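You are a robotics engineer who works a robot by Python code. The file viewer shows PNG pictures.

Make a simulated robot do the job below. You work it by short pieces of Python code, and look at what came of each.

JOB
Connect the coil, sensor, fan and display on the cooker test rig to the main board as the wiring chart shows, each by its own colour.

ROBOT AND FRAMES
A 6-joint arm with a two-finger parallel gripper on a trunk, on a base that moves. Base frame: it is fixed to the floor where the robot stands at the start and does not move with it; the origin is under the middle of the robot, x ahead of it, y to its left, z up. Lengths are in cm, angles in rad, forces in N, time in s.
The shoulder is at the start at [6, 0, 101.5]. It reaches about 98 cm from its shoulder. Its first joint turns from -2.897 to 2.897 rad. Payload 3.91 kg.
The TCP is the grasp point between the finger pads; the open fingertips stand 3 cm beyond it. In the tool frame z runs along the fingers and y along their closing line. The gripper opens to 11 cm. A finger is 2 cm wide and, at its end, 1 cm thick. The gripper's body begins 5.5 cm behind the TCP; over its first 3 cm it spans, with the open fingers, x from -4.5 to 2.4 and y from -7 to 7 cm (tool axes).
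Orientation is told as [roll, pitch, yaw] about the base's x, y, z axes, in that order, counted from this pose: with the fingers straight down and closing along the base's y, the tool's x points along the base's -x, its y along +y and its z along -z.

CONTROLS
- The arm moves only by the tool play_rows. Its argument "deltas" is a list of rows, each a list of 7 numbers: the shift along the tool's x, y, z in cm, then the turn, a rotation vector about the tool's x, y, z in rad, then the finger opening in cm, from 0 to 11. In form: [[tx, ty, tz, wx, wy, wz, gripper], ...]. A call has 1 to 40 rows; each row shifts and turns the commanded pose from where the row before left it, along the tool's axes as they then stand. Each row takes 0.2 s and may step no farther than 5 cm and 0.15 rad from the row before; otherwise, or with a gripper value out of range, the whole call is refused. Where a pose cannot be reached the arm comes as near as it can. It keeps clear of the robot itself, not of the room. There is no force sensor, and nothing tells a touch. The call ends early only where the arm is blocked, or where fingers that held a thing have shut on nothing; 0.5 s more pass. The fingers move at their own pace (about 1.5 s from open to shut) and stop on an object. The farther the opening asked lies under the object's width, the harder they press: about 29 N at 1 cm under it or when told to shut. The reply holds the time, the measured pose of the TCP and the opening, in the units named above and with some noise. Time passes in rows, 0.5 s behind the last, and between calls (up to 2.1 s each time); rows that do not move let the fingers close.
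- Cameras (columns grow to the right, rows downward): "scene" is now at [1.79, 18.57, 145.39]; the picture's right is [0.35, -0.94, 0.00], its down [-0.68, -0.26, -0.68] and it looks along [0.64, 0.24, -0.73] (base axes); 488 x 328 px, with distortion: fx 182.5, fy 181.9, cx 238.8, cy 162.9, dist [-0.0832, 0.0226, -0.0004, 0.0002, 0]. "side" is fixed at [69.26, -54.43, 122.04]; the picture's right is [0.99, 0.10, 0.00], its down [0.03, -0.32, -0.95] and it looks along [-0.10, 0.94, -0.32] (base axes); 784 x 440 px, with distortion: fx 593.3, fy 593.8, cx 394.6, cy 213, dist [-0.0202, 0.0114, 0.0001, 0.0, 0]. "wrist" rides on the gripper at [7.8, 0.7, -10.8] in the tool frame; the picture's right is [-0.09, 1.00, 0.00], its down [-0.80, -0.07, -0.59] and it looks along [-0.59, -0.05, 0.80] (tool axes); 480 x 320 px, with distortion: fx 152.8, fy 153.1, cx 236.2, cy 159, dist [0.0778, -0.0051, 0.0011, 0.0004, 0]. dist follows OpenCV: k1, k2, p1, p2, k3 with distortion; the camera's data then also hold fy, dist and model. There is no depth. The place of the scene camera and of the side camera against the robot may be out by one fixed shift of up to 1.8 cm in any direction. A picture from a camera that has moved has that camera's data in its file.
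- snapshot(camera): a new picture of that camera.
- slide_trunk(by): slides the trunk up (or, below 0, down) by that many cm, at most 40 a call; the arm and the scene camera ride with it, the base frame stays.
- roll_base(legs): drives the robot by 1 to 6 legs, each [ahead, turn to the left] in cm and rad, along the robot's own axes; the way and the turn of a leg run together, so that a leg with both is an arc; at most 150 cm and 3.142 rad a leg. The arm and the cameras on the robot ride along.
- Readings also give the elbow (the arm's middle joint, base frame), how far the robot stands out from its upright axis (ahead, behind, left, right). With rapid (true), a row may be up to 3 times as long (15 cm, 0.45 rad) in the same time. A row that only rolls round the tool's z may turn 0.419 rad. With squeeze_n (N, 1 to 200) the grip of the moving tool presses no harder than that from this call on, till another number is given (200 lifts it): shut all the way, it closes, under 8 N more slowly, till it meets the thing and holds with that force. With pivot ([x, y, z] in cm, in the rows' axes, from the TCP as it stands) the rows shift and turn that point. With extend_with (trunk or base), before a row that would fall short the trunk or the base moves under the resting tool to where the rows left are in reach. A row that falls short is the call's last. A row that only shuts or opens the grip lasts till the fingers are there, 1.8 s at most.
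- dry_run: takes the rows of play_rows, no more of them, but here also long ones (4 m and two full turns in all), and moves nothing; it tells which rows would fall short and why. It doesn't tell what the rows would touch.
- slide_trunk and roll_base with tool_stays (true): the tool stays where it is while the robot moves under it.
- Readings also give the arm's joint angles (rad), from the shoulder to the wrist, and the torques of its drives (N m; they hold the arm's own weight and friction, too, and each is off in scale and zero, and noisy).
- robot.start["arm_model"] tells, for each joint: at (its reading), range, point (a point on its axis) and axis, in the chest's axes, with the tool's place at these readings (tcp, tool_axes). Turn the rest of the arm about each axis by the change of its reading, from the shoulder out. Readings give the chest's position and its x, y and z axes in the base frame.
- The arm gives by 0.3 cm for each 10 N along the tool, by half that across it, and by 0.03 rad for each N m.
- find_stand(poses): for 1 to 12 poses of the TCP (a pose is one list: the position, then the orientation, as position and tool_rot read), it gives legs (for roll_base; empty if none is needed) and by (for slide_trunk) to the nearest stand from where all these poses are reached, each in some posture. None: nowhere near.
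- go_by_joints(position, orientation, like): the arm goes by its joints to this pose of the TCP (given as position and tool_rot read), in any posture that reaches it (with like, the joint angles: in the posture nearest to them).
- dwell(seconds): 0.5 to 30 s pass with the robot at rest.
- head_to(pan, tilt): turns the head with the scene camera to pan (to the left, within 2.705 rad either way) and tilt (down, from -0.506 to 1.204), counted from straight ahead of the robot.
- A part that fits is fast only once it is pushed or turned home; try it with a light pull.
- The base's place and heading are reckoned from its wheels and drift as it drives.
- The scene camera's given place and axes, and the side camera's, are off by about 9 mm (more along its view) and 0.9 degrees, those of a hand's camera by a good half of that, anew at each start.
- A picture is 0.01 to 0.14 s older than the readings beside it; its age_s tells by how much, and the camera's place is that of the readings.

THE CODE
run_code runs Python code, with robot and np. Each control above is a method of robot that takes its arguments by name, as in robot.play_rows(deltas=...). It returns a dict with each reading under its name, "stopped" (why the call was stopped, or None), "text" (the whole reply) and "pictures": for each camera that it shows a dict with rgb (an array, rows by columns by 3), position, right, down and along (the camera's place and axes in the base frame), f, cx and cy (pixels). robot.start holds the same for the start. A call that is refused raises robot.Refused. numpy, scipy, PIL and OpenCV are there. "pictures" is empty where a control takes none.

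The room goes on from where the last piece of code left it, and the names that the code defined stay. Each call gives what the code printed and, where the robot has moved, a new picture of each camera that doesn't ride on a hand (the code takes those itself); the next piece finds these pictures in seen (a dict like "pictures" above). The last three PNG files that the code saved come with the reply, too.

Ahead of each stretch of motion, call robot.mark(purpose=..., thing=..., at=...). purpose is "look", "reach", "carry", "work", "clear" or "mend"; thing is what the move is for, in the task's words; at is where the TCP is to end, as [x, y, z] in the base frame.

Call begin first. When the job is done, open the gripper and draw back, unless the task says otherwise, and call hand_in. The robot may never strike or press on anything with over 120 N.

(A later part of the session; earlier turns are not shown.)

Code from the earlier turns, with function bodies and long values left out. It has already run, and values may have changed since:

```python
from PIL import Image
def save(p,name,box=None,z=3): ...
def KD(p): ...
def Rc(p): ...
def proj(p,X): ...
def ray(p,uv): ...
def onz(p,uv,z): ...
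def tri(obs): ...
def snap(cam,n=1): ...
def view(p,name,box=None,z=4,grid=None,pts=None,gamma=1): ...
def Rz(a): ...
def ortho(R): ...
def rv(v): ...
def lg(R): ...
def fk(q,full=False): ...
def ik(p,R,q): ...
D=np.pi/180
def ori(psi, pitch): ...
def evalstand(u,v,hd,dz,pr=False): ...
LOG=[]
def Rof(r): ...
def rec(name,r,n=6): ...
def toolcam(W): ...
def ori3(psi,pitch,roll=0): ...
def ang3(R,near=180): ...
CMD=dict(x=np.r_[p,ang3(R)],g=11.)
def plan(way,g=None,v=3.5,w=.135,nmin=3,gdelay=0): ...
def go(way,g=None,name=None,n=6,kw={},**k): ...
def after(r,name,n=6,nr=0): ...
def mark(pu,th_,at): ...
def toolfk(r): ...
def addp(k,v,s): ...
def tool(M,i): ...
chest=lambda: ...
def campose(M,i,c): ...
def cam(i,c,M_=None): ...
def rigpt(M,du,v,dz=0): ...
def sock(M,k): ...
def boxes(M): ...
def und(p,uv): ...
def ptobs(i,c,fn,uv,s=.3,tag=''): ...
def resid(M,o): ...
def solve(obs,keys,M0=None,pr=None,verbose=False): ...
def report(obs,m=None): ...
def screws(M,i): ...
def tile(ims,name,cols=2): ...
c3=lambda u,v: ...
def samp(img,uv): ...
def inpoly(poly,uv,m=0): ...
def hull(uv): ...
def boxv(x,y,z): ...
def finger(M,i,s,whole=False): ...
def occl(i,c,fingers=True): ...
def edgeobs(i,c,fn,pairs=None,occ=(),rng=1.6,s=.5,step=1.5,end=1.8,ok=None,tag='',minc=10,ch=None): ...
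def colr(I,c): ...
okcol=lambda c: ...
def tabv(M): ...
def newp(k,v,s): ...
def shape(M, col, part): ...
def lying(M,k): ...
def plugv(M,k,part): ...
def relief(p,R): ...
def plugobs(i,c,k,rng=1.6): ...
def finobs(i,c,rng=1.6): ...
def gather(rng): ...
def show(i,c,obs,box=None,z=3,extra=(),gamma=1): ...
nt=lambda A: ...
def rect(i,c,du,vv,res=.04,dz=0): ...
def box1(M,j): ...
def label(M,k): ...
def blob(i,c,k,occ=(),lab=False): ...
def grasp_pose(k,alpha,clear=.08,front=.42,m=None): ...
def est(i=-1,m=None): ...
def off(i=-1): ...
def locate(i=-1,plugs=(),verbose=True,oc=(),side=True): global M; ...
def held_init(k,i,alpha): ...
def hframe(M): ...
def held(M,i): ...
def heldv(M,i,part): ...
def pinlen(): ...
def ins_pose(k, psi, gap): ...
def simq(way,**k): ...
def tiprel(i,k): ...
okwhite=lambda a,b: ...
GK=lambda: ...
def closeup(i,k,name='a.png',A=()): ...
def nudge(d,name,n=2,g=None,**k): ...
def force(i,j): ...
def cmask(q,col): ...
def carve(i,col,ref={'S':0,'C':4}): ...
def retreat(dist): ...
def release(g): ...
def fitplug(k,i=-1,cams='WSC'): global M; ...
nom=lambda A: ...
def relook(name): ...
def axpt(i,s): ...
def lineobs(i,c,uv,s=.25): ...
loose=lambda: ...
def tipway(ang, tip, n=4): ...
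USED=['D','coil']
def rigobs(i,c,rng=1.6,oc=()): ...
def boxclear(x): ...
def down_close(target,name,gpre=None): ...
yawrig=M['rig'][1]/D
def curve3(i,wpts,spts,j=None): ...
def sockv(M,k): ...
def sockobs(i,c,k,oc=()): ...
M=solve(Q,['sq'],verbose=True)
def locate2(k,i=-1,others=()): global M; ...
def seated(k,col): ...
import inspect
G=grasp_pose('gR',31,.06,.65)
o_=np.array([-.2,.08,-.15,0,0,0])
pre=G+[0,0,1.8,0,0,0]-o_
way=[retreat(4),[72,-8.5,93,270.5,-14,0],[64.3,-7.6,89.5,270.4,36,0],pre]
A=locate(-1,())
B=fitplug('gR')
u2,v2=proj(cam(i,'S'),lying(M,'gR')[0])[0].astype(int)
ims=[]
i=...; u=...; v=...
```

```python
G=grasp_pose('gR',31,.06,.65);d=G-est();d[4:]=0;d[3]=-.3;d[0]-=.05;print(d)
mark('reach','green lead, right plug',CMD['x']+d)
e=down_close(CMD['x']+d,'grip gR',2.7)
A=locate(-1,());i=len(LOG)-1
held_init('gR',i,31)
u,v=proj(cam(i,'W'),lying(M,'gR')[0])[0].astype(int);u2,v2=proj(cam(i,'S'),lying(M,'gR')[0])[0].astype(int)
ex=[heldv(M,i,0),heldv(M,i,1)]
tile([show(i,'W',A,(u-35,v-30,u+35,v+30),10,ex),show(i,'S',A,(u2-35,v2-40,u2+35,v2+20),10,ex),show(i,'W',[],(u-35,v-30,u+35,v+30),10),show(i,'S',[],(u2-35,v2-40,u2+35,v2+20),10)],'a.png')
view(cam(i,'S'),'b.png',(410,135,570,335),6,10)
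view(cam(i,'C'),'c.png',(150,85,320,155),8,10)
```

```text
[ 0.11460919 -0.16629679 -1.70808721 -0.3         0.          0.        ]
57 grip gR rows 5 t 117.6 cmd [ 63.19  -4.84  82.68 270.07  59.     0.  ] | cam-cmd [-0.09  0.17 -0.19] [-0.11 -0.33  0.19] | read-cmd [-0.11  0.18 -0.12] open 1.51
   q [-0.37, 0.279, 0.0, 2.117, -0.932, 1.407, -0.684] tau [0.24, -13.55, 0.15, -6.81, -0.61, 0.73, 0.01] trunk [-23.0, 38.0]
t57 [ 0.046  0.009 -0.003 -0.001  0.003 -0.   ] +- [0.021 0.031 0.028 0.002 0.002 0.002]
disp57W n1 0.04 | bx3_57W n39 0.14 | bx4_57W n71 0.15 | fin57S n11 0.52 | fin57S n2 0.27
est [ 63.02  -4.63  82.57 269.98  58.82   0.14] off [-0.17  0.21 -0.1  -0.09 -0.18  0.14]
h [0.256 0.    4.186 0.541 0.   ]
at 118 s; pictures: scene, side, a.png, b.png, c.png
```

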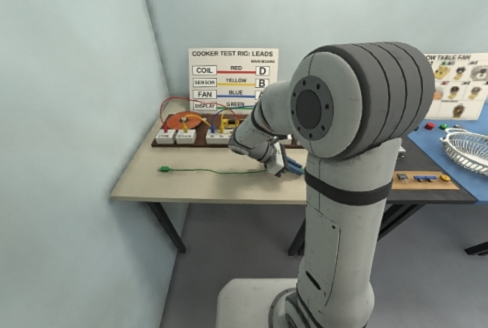

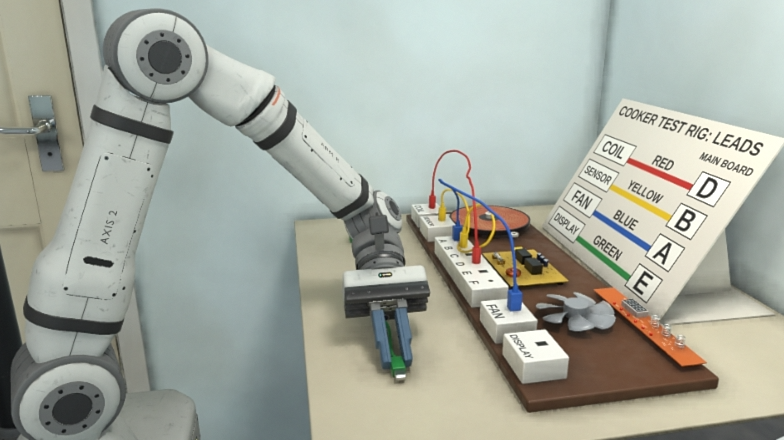

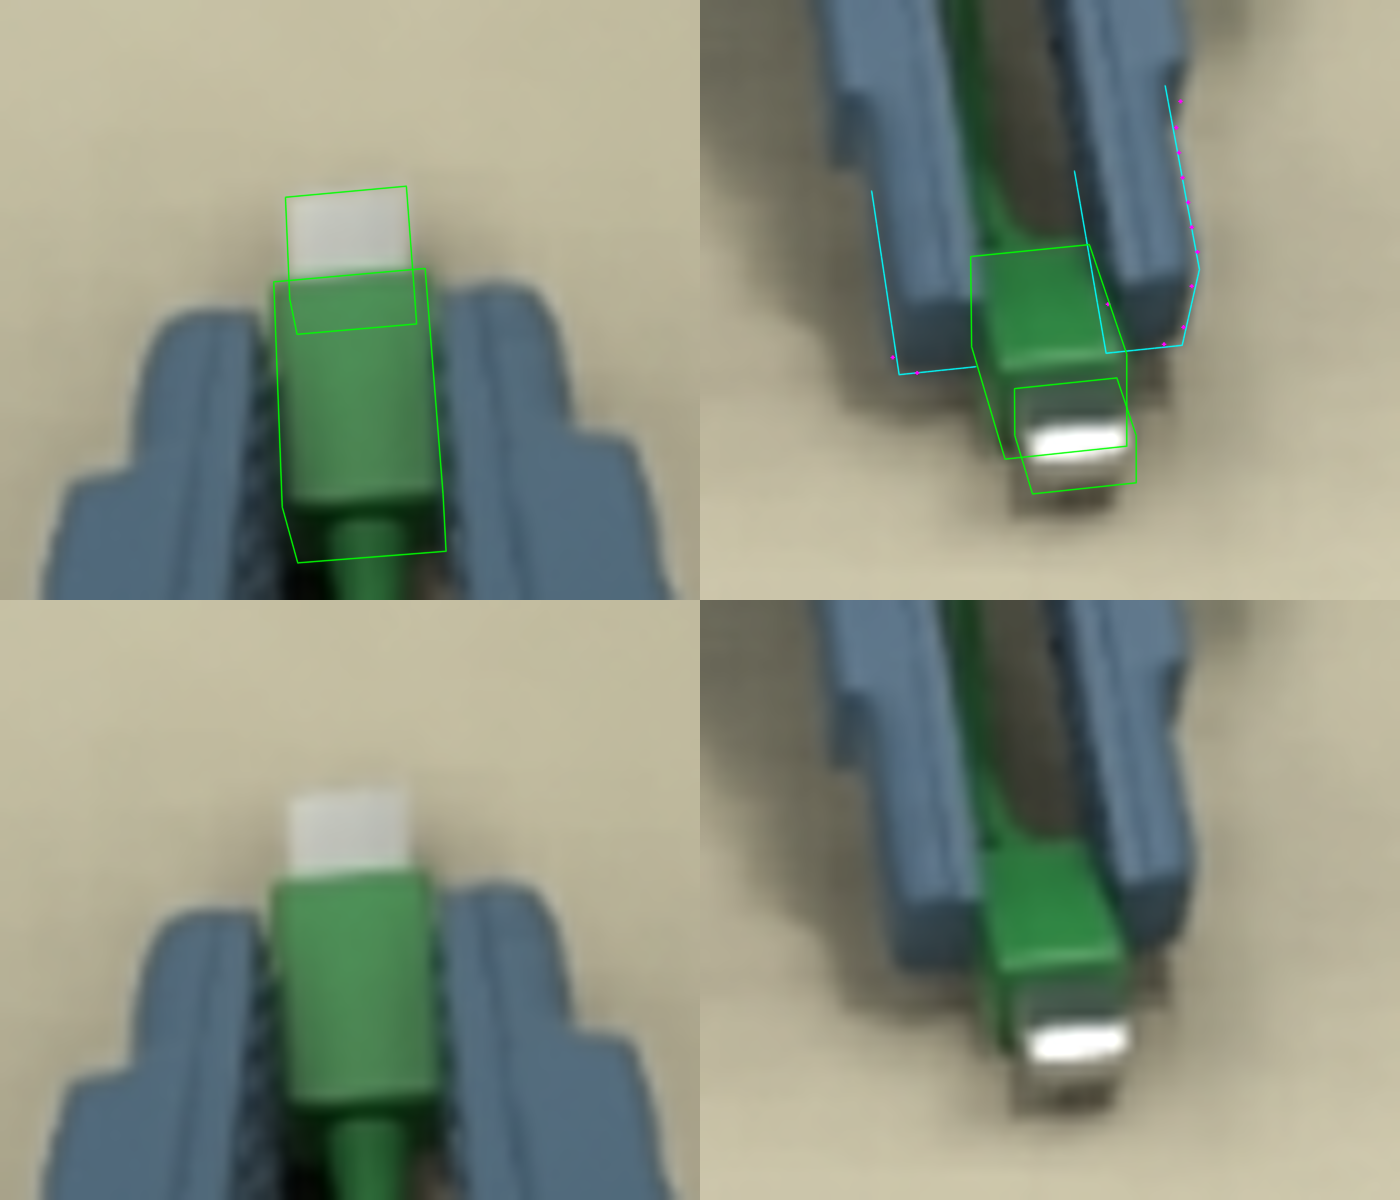

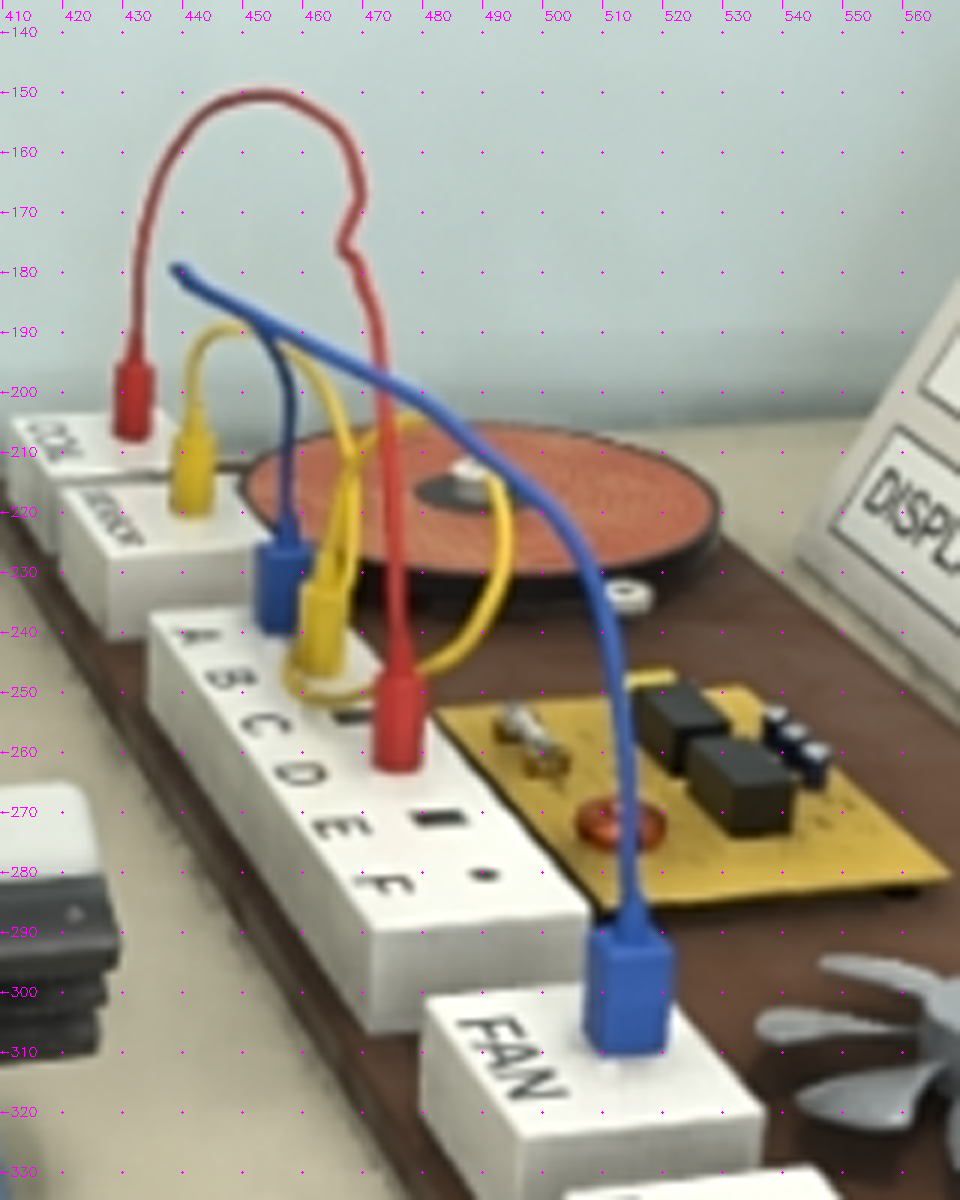

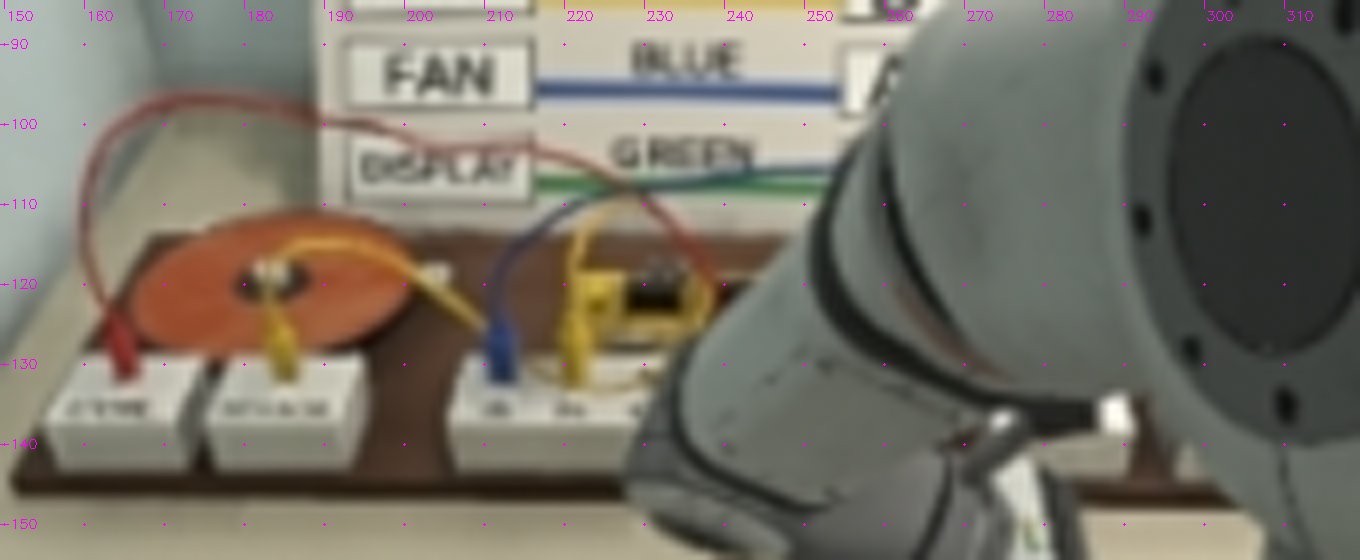

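```python
o_=np.array([-.22,.1,-.1,0,0,0])
T=ins_pose('E',270+yawrig,.6)-o_;print(T)
x=CMD['x']
way=[x+[0,.3,3.5,0,-4,0],[63.8,1,91.3,270.4,15,0],[66,7,91.3,270.68,-25,0],T+[-9.5,0,.3,0,0,0],T+[-3.5,0,0,0,0,0]]
P=simq(way)
mark('carry','green lead plug to main board socket E',T)
e=go(way,name='front E')
A=locate(-1,());i=len(LOG)-1;print(tiprel(i,'E'))
ex=[heldv(M,i,0),heldv(M,i,1)]
Image.fromarray(show(i,'W',A,None,2,ex)).save('a.png')
view(cam(i,'S'),'b.png',(310,115,570,335),4)
view(cam(i,'C'),'c.png',(130,75,320,195),6)
```

```text
[ 79.78732595   8.39490876  90.22826169 270.68041246 -31.           0.        ]
rows 17 margin 0.45 min|q6| 1.22 max dq 0.14 max v 16.8 max u 82.5 min z 81.55 min z over rig 87.14 end q [-0.    0.34  0.    1.58  0.57  1.27 -1.75]
58 front E rows 17 t 121.7 cmd [ 76.29   8.39  90.23 270.68 -31.     0.  ] | cam-cmd [-0.02 -0.29 -0.  ] [ 0.14 -0.31  0.05] | read-cmd [-0.01 -0.11  0.08] open 1.5
   q [0.003, 0.335, 0.0, 1.588, 0.574, 1.269, -1.756] tau [0.38, -16.29, 0.31, -8.99, 0.6, 0.21, 0.02] trunk [-23.0, 38.0]
t58 [ 0.059  0.074 -0.036 -0.001 -0.     0.002] +- [0.019 0.03  0.036 0.002 0.003 0.002]
E58W n1 0.10 | F58W n1 0.05 | bx0_58W n2 0.60 | bx1_58W n4 0.16 | bx2_58W n59 0.26 | fin58S n3 0.35 | fin58S n7 0.42
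est [ 76.25   8.31  90.17 270.81 -31.15   0.03] off [-0.04 -0.09 -0.06  0.13 -0.15  0.03]
(array([-3.32304038, -0.17470636,  0.64492655]), array([ 0.00046924,  0.00267876, -0.9999963 ]))
at 122 s; pictures: scene, side, a.png, b.png, c.png
```

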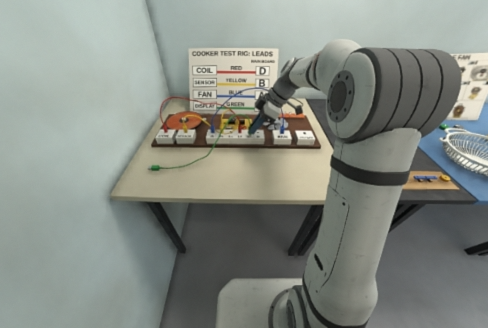

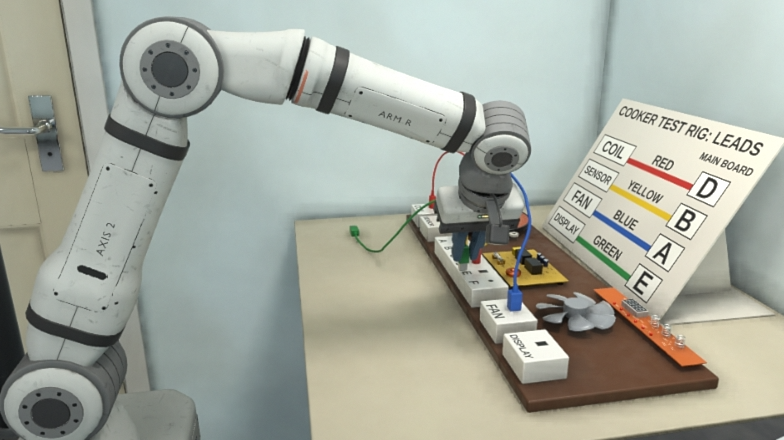

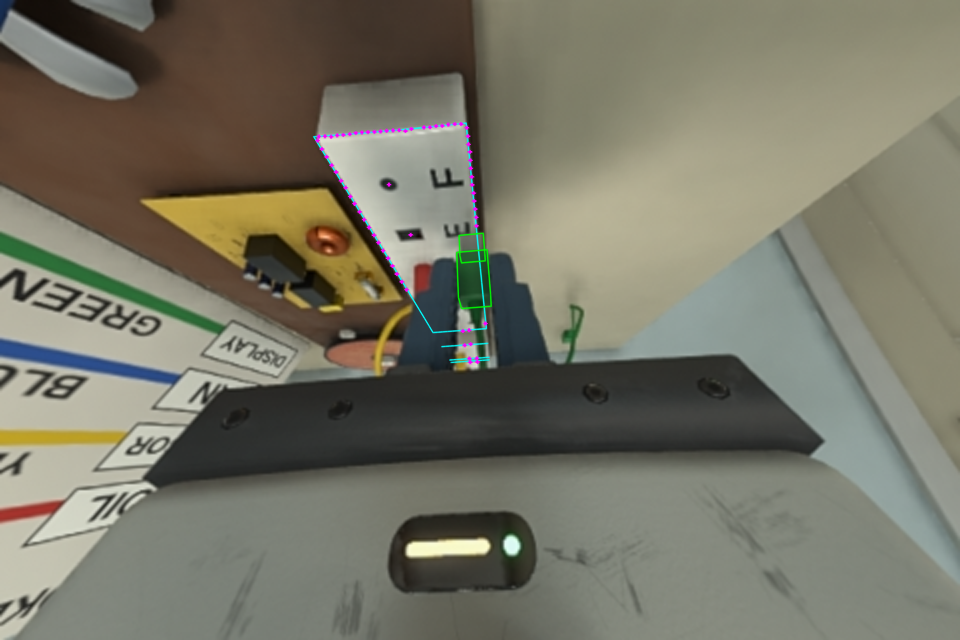

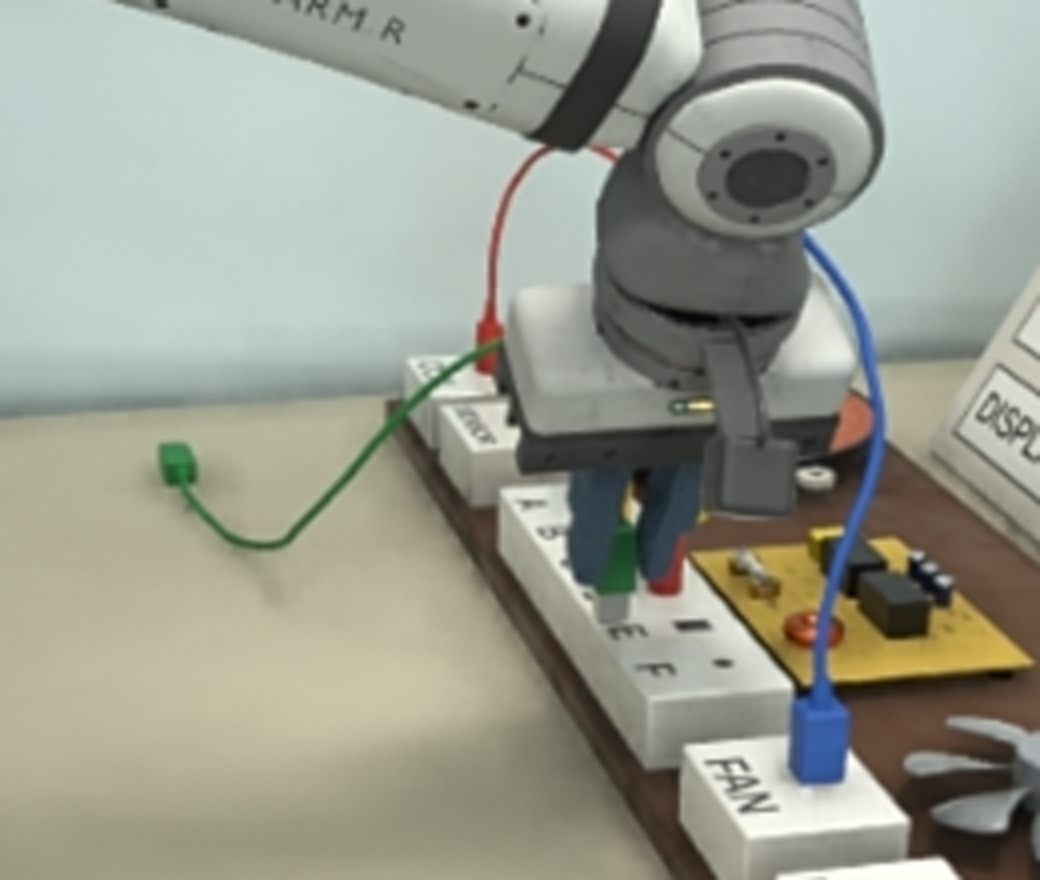

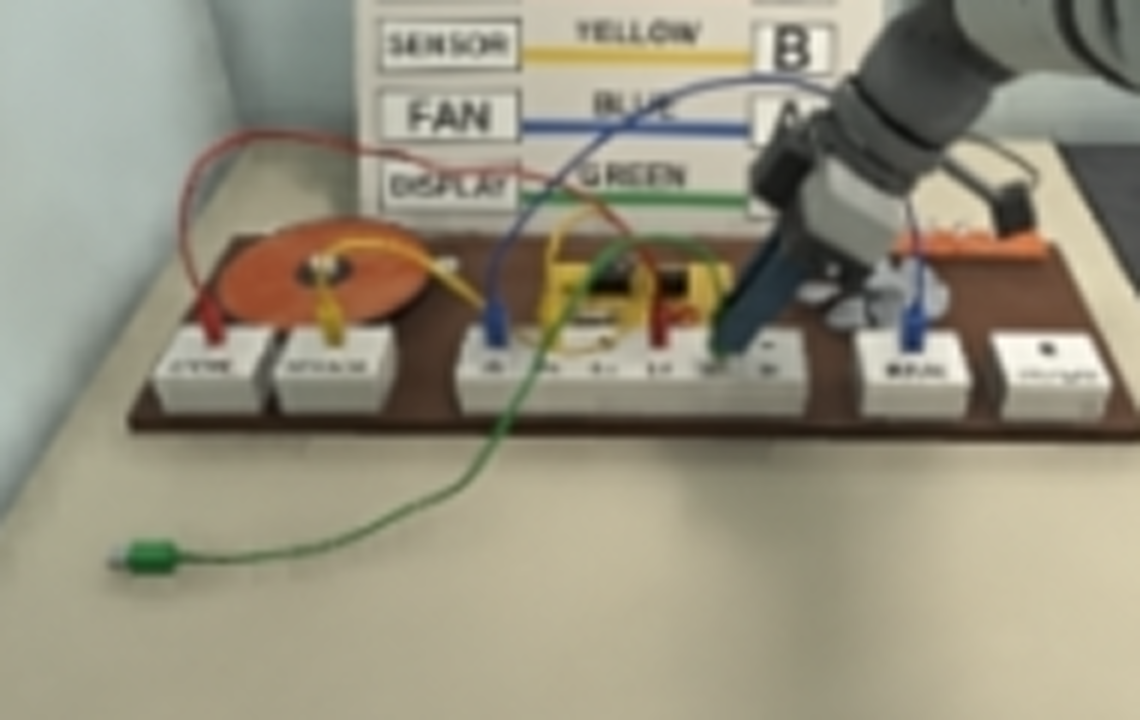

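```python
relook('front E 2');A=locate2('E',-1);i=len(LOG)-1
t,ax=tiprel(i,'E')
u,v=proj(cam(i,'W'),held(M,i)[0])[0].astype(int);u2,v2=proj(cam(i,'S'),held(M,i)[0])[0].astype(int)
ex=[heldv(M,i,0),heldv(M,i,1)]
tile([show(i,'W',A,(u-45,v-25,u+25,v+35),10,ex,gamma=.8),show(i,'S',A,(u2-30,v2-35,u2+40,v2+25),10,ex,gamma=.8)],'c.png')
d=np.array([-t[0]-.0,-t[1]-.03,.55-t[2]]);print(d)
e=go([CMD['x']+np.r_[d,-.1,.1,0]],name='mouth E',v=1.0)
USED.append('E') if isinstance(USED,list) else USED.add('E')
relook('mouth E 2');A=locate2('E',-1);i=len(LOG)-1
closeup(i,'E','a.png',A)
tile([view(cam(i,'S'),None,(330,115,570,335),3),view(cam(i,'C'),None,(140,60,320,200),4)],'b.png')
```

```text
t59 [ 0.052  0.06  -0.021 -0.001 -0.     0.003] +- [0.018 0.027 0.031 0.002 0.003 0.002]
E59W n1 0.07 | F59W n1 0.06 | bx0_59W n2 0.66 | bx1_59W n5 0.16 | bx2_59W n59 0.26 | fin59S n3 0.35 | fin59S n7 0.43 | sqE59W n22 0.16
off [-0.05 -0.1  -0.05  0.18 -0.17  0.01] (array([-3.33291178, -0.18730552,  0.66032906]), array([ 0.00019001,  0.00297225, -0.99999556]))
[ 3.33291178  0.15730552 -0.11032906]
60 mouth E rows 5 t 122.9 cmd [ 79.62   8.55  90.12 270.58 -30.9    0.  ] | cam-cmd [-0.14 -0.11 -0.24] [ 0.12 -0.44  0.06] | read-cmd [-0.21  0.1  -0.11] open 1.5
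   q [-0.003, 0.415, 0.0, 1.475, 0.571, 1.295, -1.733] tau [-0.23, -18.83, 0.29, -8.9, 0.64, 0.09, 0.05] trunk [-23.0, 38.0]
t61 [ 0.019 -0.03   0.005 -0.001  0.001  0.   ] +- [0.016 0.026 0.029 0.003 0.003 0.002]
F61W n1 0.08 | bx1_61W n3 0.47 | bx2_61W n54 0.33 | fin61S n7 0.43 | fin61S n5 0.42 | sqE61W n14 0.10
off [-0.29  0.07 -0.15  0.16 -0.35 -0.12] (array([-0.25086882,  0.14836664,  0.45052403]), array([-0.00207509,  0.0043539 , -0.99998837]))
at 123 s; pictures: scene, side, c.png, a.png, b.png
```

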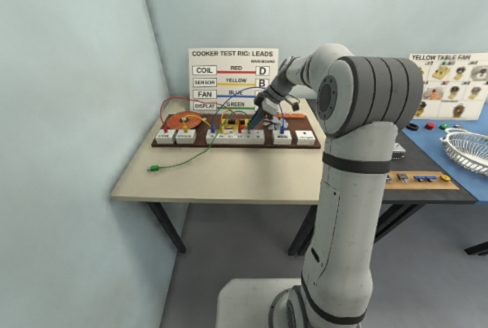

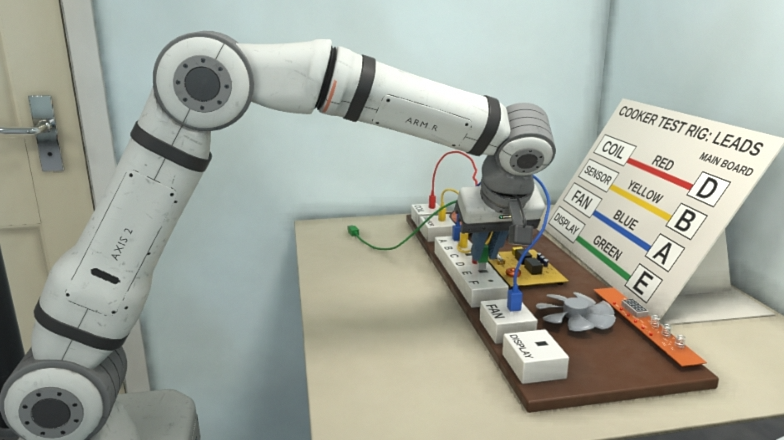

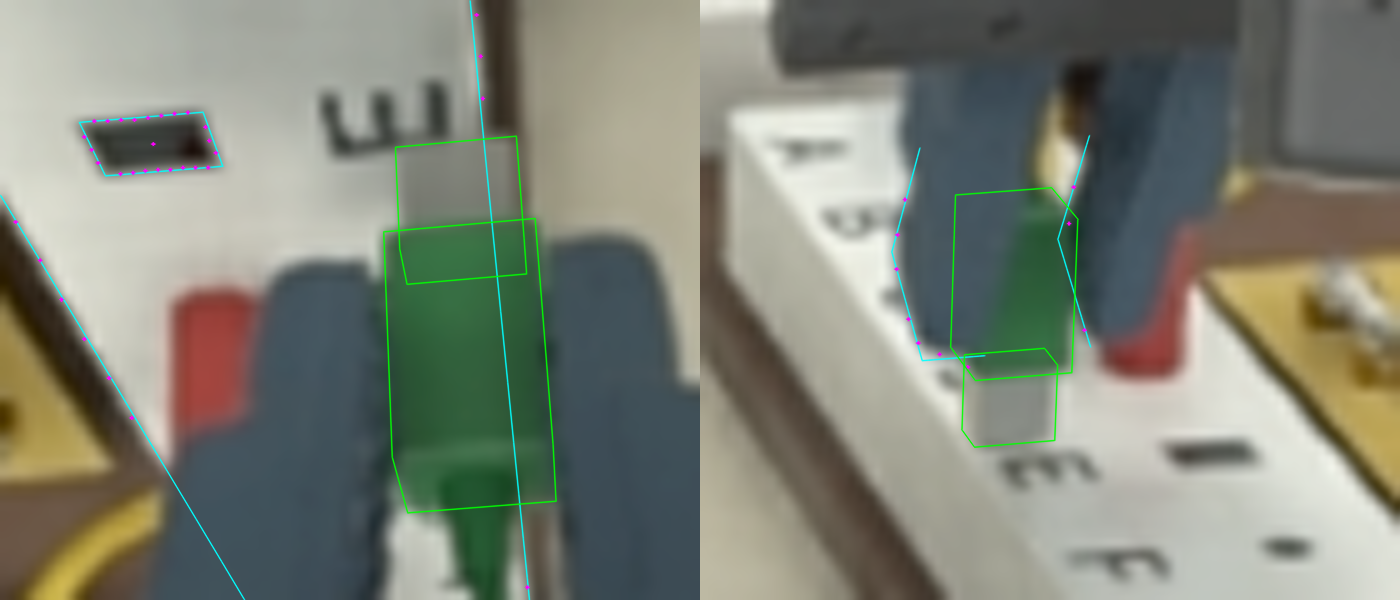

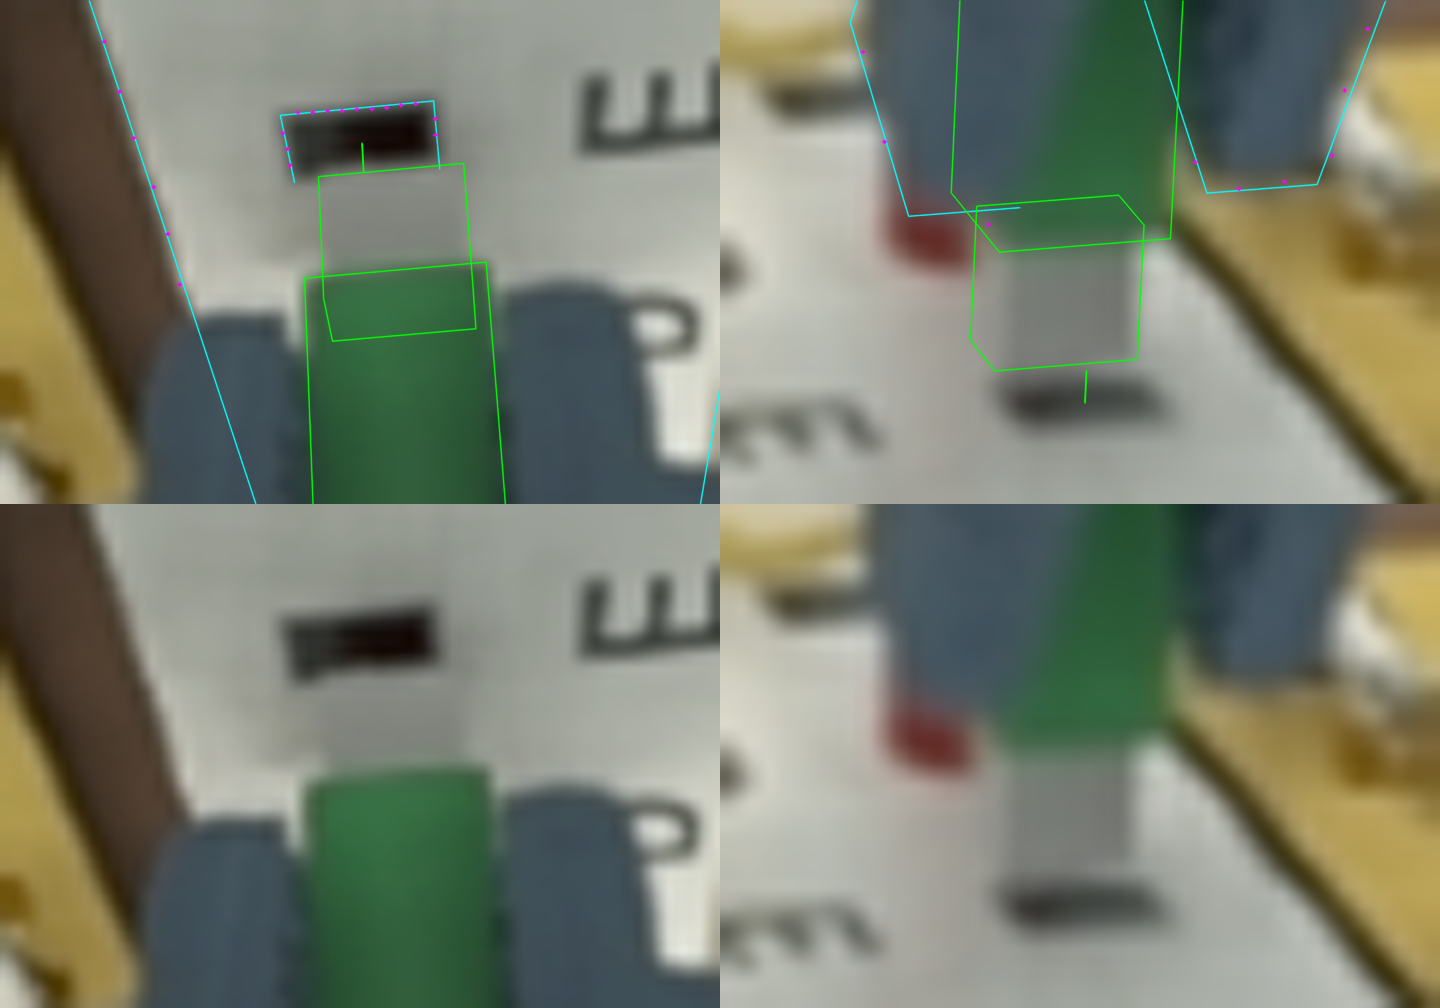

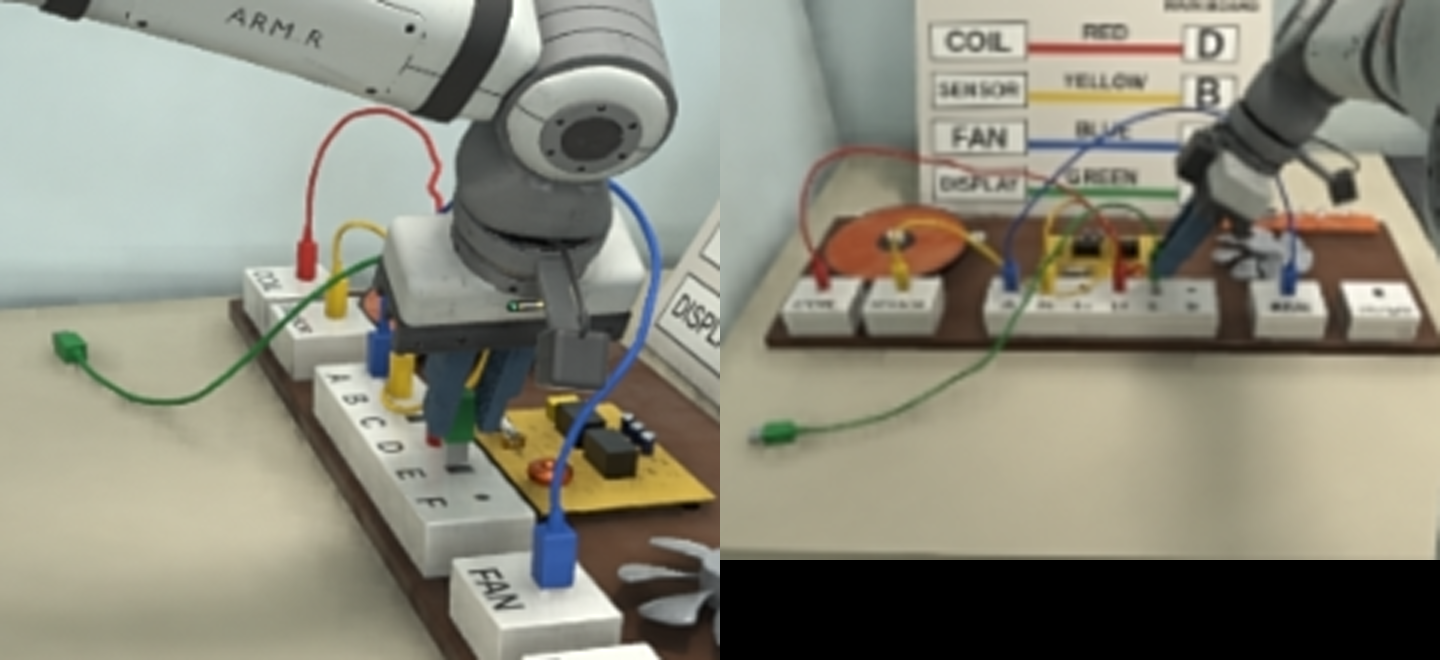

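```python
for j in (42,43,44,50,51,52,53): print(j,LOG[j]['name'],LOG[j]['cmd'][:3].round(2),off(j).round(2) if f't{j}' in M else None,LOG[j]['r']['joint torques'])
x=CMD['x'].copy();c=np.array([.17,-.15,0,0,.1,0])
mark('work','green lead plug into main board socket E',x+c+[0,0,-1.7,0,0,0])
e=go([x+c+[0,0,-.2,0,0,0],x+c+[0,0,-.92,0,0,0]],v=.35,name='start E')
A=locate2('E',-1);i=len(LOG)-1;print('F',force(i,60))
closeup(i,'E','a.png',A)
```

```text
42 mouth A [79.54 26.1  90.11] [-0.18  0.02  0.   -0.16  0.37 -0.17] [0.22, -23.89, 0.3, -9.47, -0.49, 0.31, -0.03]
43 start A [79.52 26.22 89.11] [-0.2  -0.02  0.12 -0.37 -0.1  -0.11] [-0.15, -22.5, 0.25, -7.25, -0.07, 0.21, 0.0]
44 press A [79.52 26.22 87.61] [-0.23 -0.03  0.68 -0.24 -0.12 -0.53] [0.37, -14.03, 0.19, -2.11, 1.06, 0.06, 0.04]
50 over fan 2 [79.94 -4.25 90.12] [-0.28 -0.06 -0.28  0.1   0.11 -0.05] [-0.07, -18.99, 0.47, -9.02, 0.58, 0.19, 0.08]
51 start fan [80.01 -4.14 89.07] [-0.21 -0.    0.21  0.18  0.28 -0.24] [-1.57, -16.69, 0.32, -8.43, 0.7, -0.33, 0.04]
52 in fan [79.9  -4.18 88.37] [-0.18  0.    0.38  0.14 -0.12  0.26] [0.36, -14.93, 0.47, -5.38, -0.49, 0.45, -0.01]
53 press fan [79.9  -4.18 87.45] [-0.21 -0.09  0.84  0.13 -0.32  0.36] [-0.67, -9.51, 0.03, -1.99, -1.11, -0.42, -0.04]
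62 start E rows 5 t 124.4 cmd [ 79.79   8.4   89.2  270.58 -30.8    0.  ] | cam-cmd [-0.09 -0.01  0.09] [ 0.17 -0.45  0.16] | read-cmd [-0.15  0.12  0.01] open 1.5
   q [-0.002, 0.422, 0.0, 1.482, 0.571, 1.281, -1.744] tau [1.01, -16.4, -0.17, -8.23, -0.3, 0.03, 0.07] trunk [-23.0, 38.0]
t62 [ 0.051 -0.01  -0.007 -0.001 -0.     0.   ] +- [0.016 0.03  0.033 0.003 0.003 0.002]
F62W n1 0.18 | bx1_62W n2 0.22 | bx2_62W n52 0.19 | fin62S n4 0.41 | fin62S n6 0.46
off [-0.25  0.14  0.09  0.23 -0.35  0.17] (array([-0.01636449,  0.06485785, -0.23658004]), array([ 0.00299744,  0.00271261, -0.99999183]))
F [0.  2.3 3.6]
at 124 s; pictures: scene, side, a.png
```

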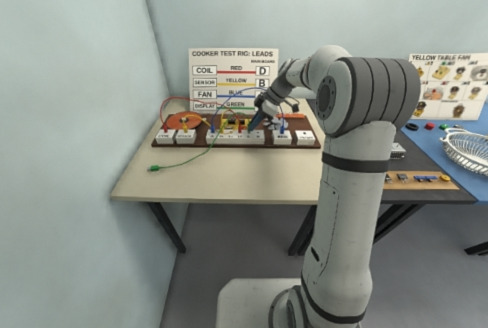

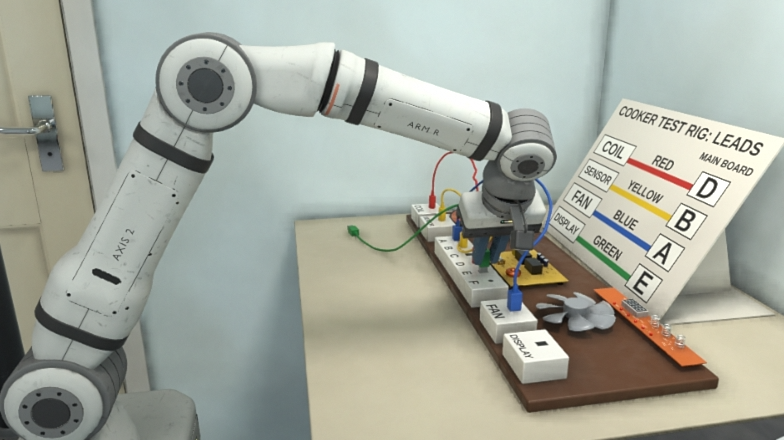

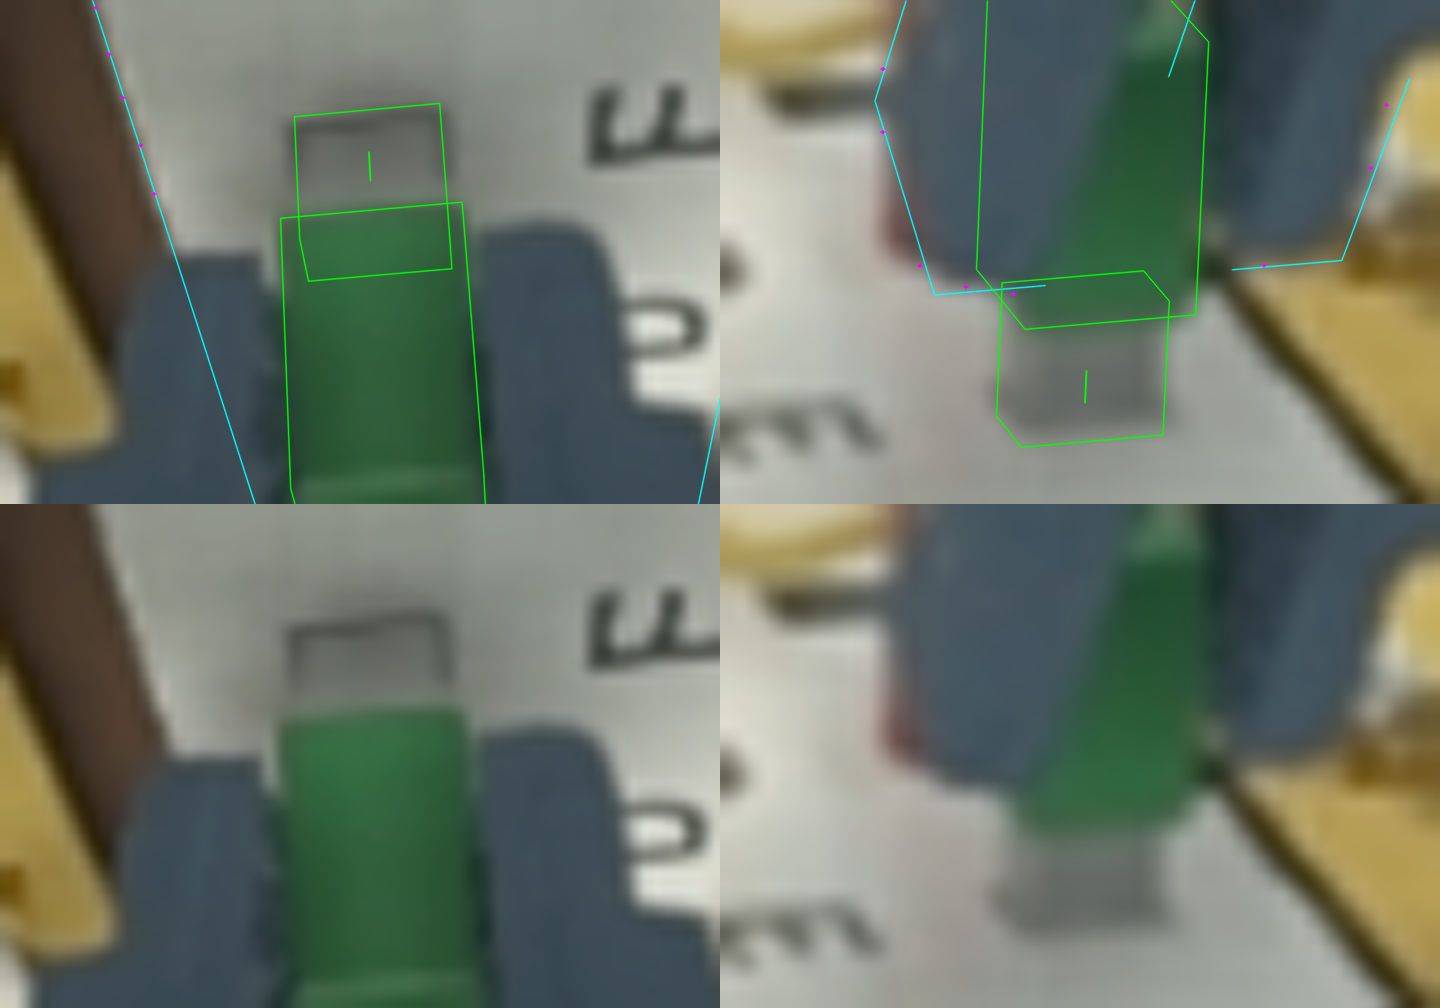

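```python
x=CMD['x'].copy()
e=go([x+[0.0,.05,-.3,0,0,0],x+[0.0,.05,-1.66,0,0,0]],v=.4,name='press E')
A=locate2('E',-1);i=len(LOG)-1;print('F',force(i,60))
closeup(i,'E','a.png',A)
```

```text
63 press E rows 6 t 125.8 cmd [ 79.79   8.45  87.54 270.58 -30.8    0.  ] | cam-cmd [-0.2  -0.17  0.65] [ 0.24 -1.13  0.39] | read-cmd [-0.13  0.08  0.78] open 1.5
   q [0.002, 0.431, 0.0, 1.503, 0.588, 1.257, -1.768] tau [2.44, -8.62, -0.02, -2.24, -2.02, -0.34, 0.03] trunk [-23.0, 38.0]
t63 [-0.053 -0.033  0.117 -0.001  0.001 -0.   ] +- [0.014 0.018 0.025 0.003 0.003 0.002]
F63W n1 0.19 | bx1_63W n3 0.35 | bx2_63W n45 0.24 | bx3_63W n8 0.18 | fin63S n3 0.52 | fin63S n6 0.17
off [-0.25  0.05  0.73  0.11 -1.    0.26] (array([-0.00372283,  0.07336992, -1.22959904]), array([ 0.00439557,  0.01407572, -0.99989127]))
F [ 0.3  3.7 17.7]
at 126 s; pictures: scene, side, a.png
```

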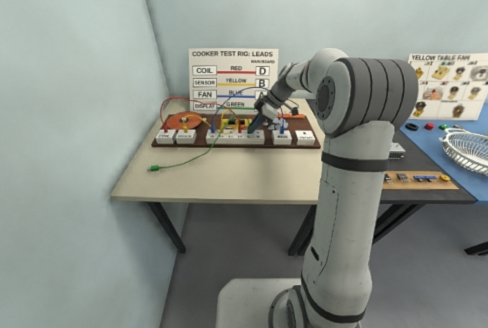

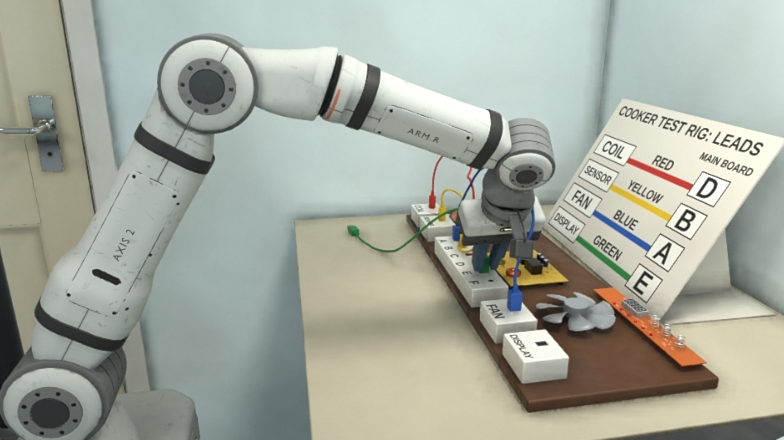

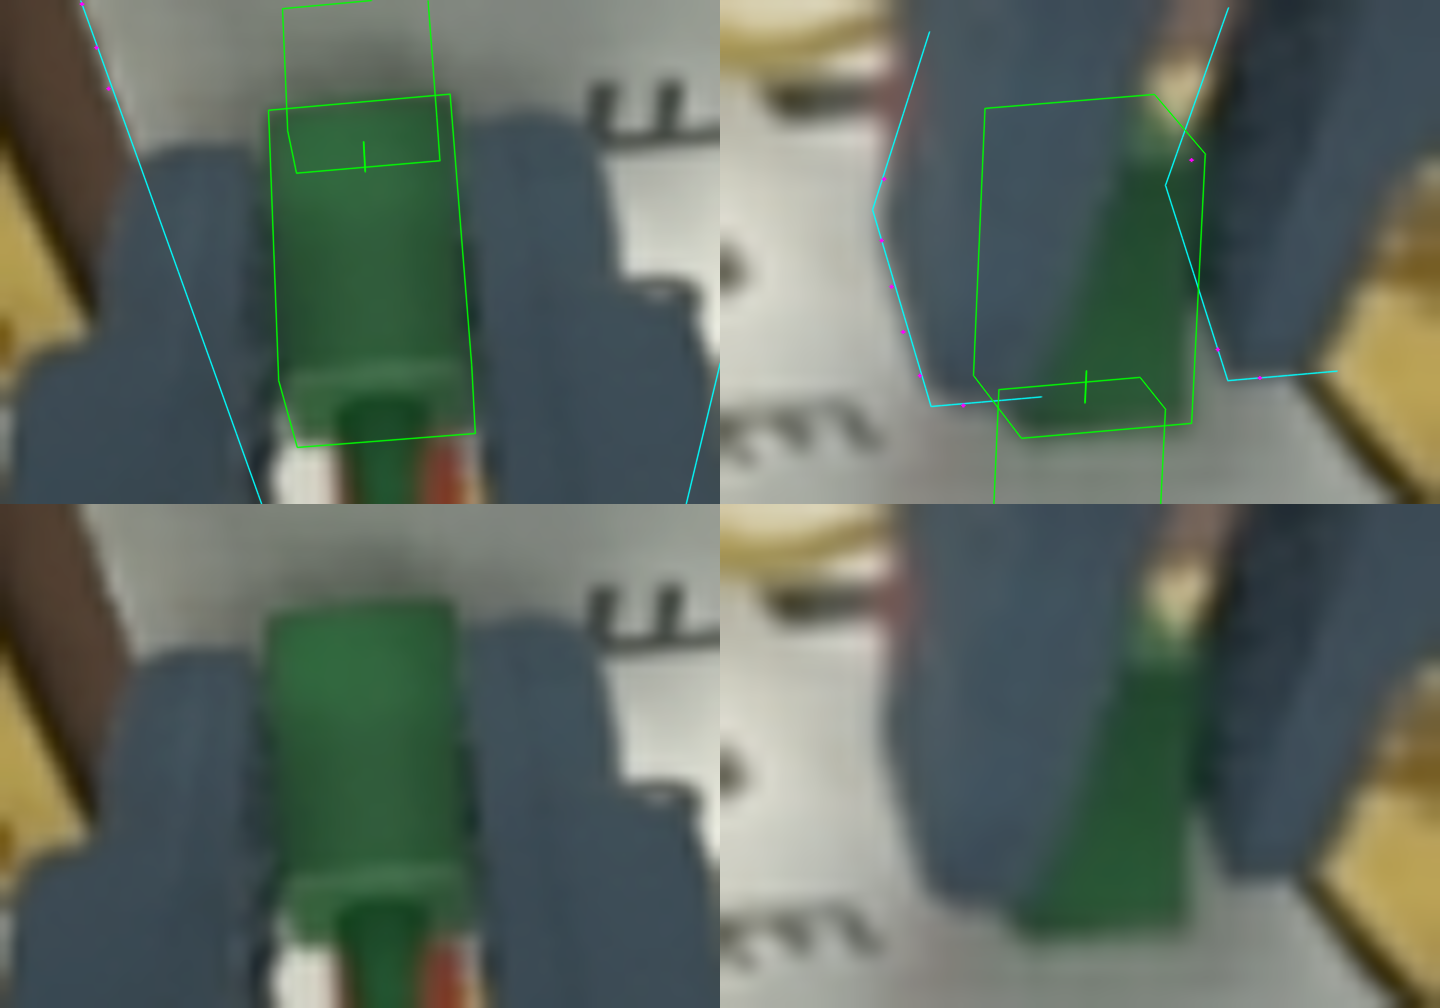

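```python
x=CMD['x'].copy()
mark('work','light pull on the green lead plug in socket E',x+[0,0,1,0,0,0])
e=go([x+[0,0,-.15,0,0,0],x+[0,0,1.03,0,0,0]],v=.6,name='pull E')
A=locate2('E',-1);i=len(LOG)-1;print('F',force(i,60))
closeup(i,'E','a.png',A)
view(cam(i,'S'),'b.png',(420,135,570,325),6)
view(cam(i,'C'),'c.png',(140,70,320,180),8)
```

```text
64 pull E rows 4 t 126.8 cmd [ 79.79   8.45  88.57 270.58 -30.8    0.  ] | cam-cmd [-0.11 -0.02 -0.33] [ 0.32 -0.38 -0.26] | read-cmd [-0.1   0.04 -0.23] open 1.5
   q [-0.002, 0.433, 0.0, 1.492, 0.572, 1.269, -1.752] tau [1.91, -19.19, 0.02, -11.04, 0.29, -0.32, 0.03] trunk [-23.0, 38.0]
t64 [ 0.021 -0.008  0.005  0.     0.001  0.   ] +- [0.015 0.02  0.026 0.003 0.003 0.002]
F64W n1 0.25 | bx1_64W n2 0.57 | bx2_64W n46 0.17 | bx3_64W n5 0.16 | fin64S n2 0.16 | fin64S n6 0.14
off [-0.21  0.07 -0.26  0.25 -0.32 -0.25] (array([-0.0100543 ,  0.04218015, -1.21817124]), array([-0.00440837,  0.00201757, -0.99998825]))
F [-2.   3.2 -1.9]
at 127 s; pictures: scene, side, a.png, b.png, c.png
```

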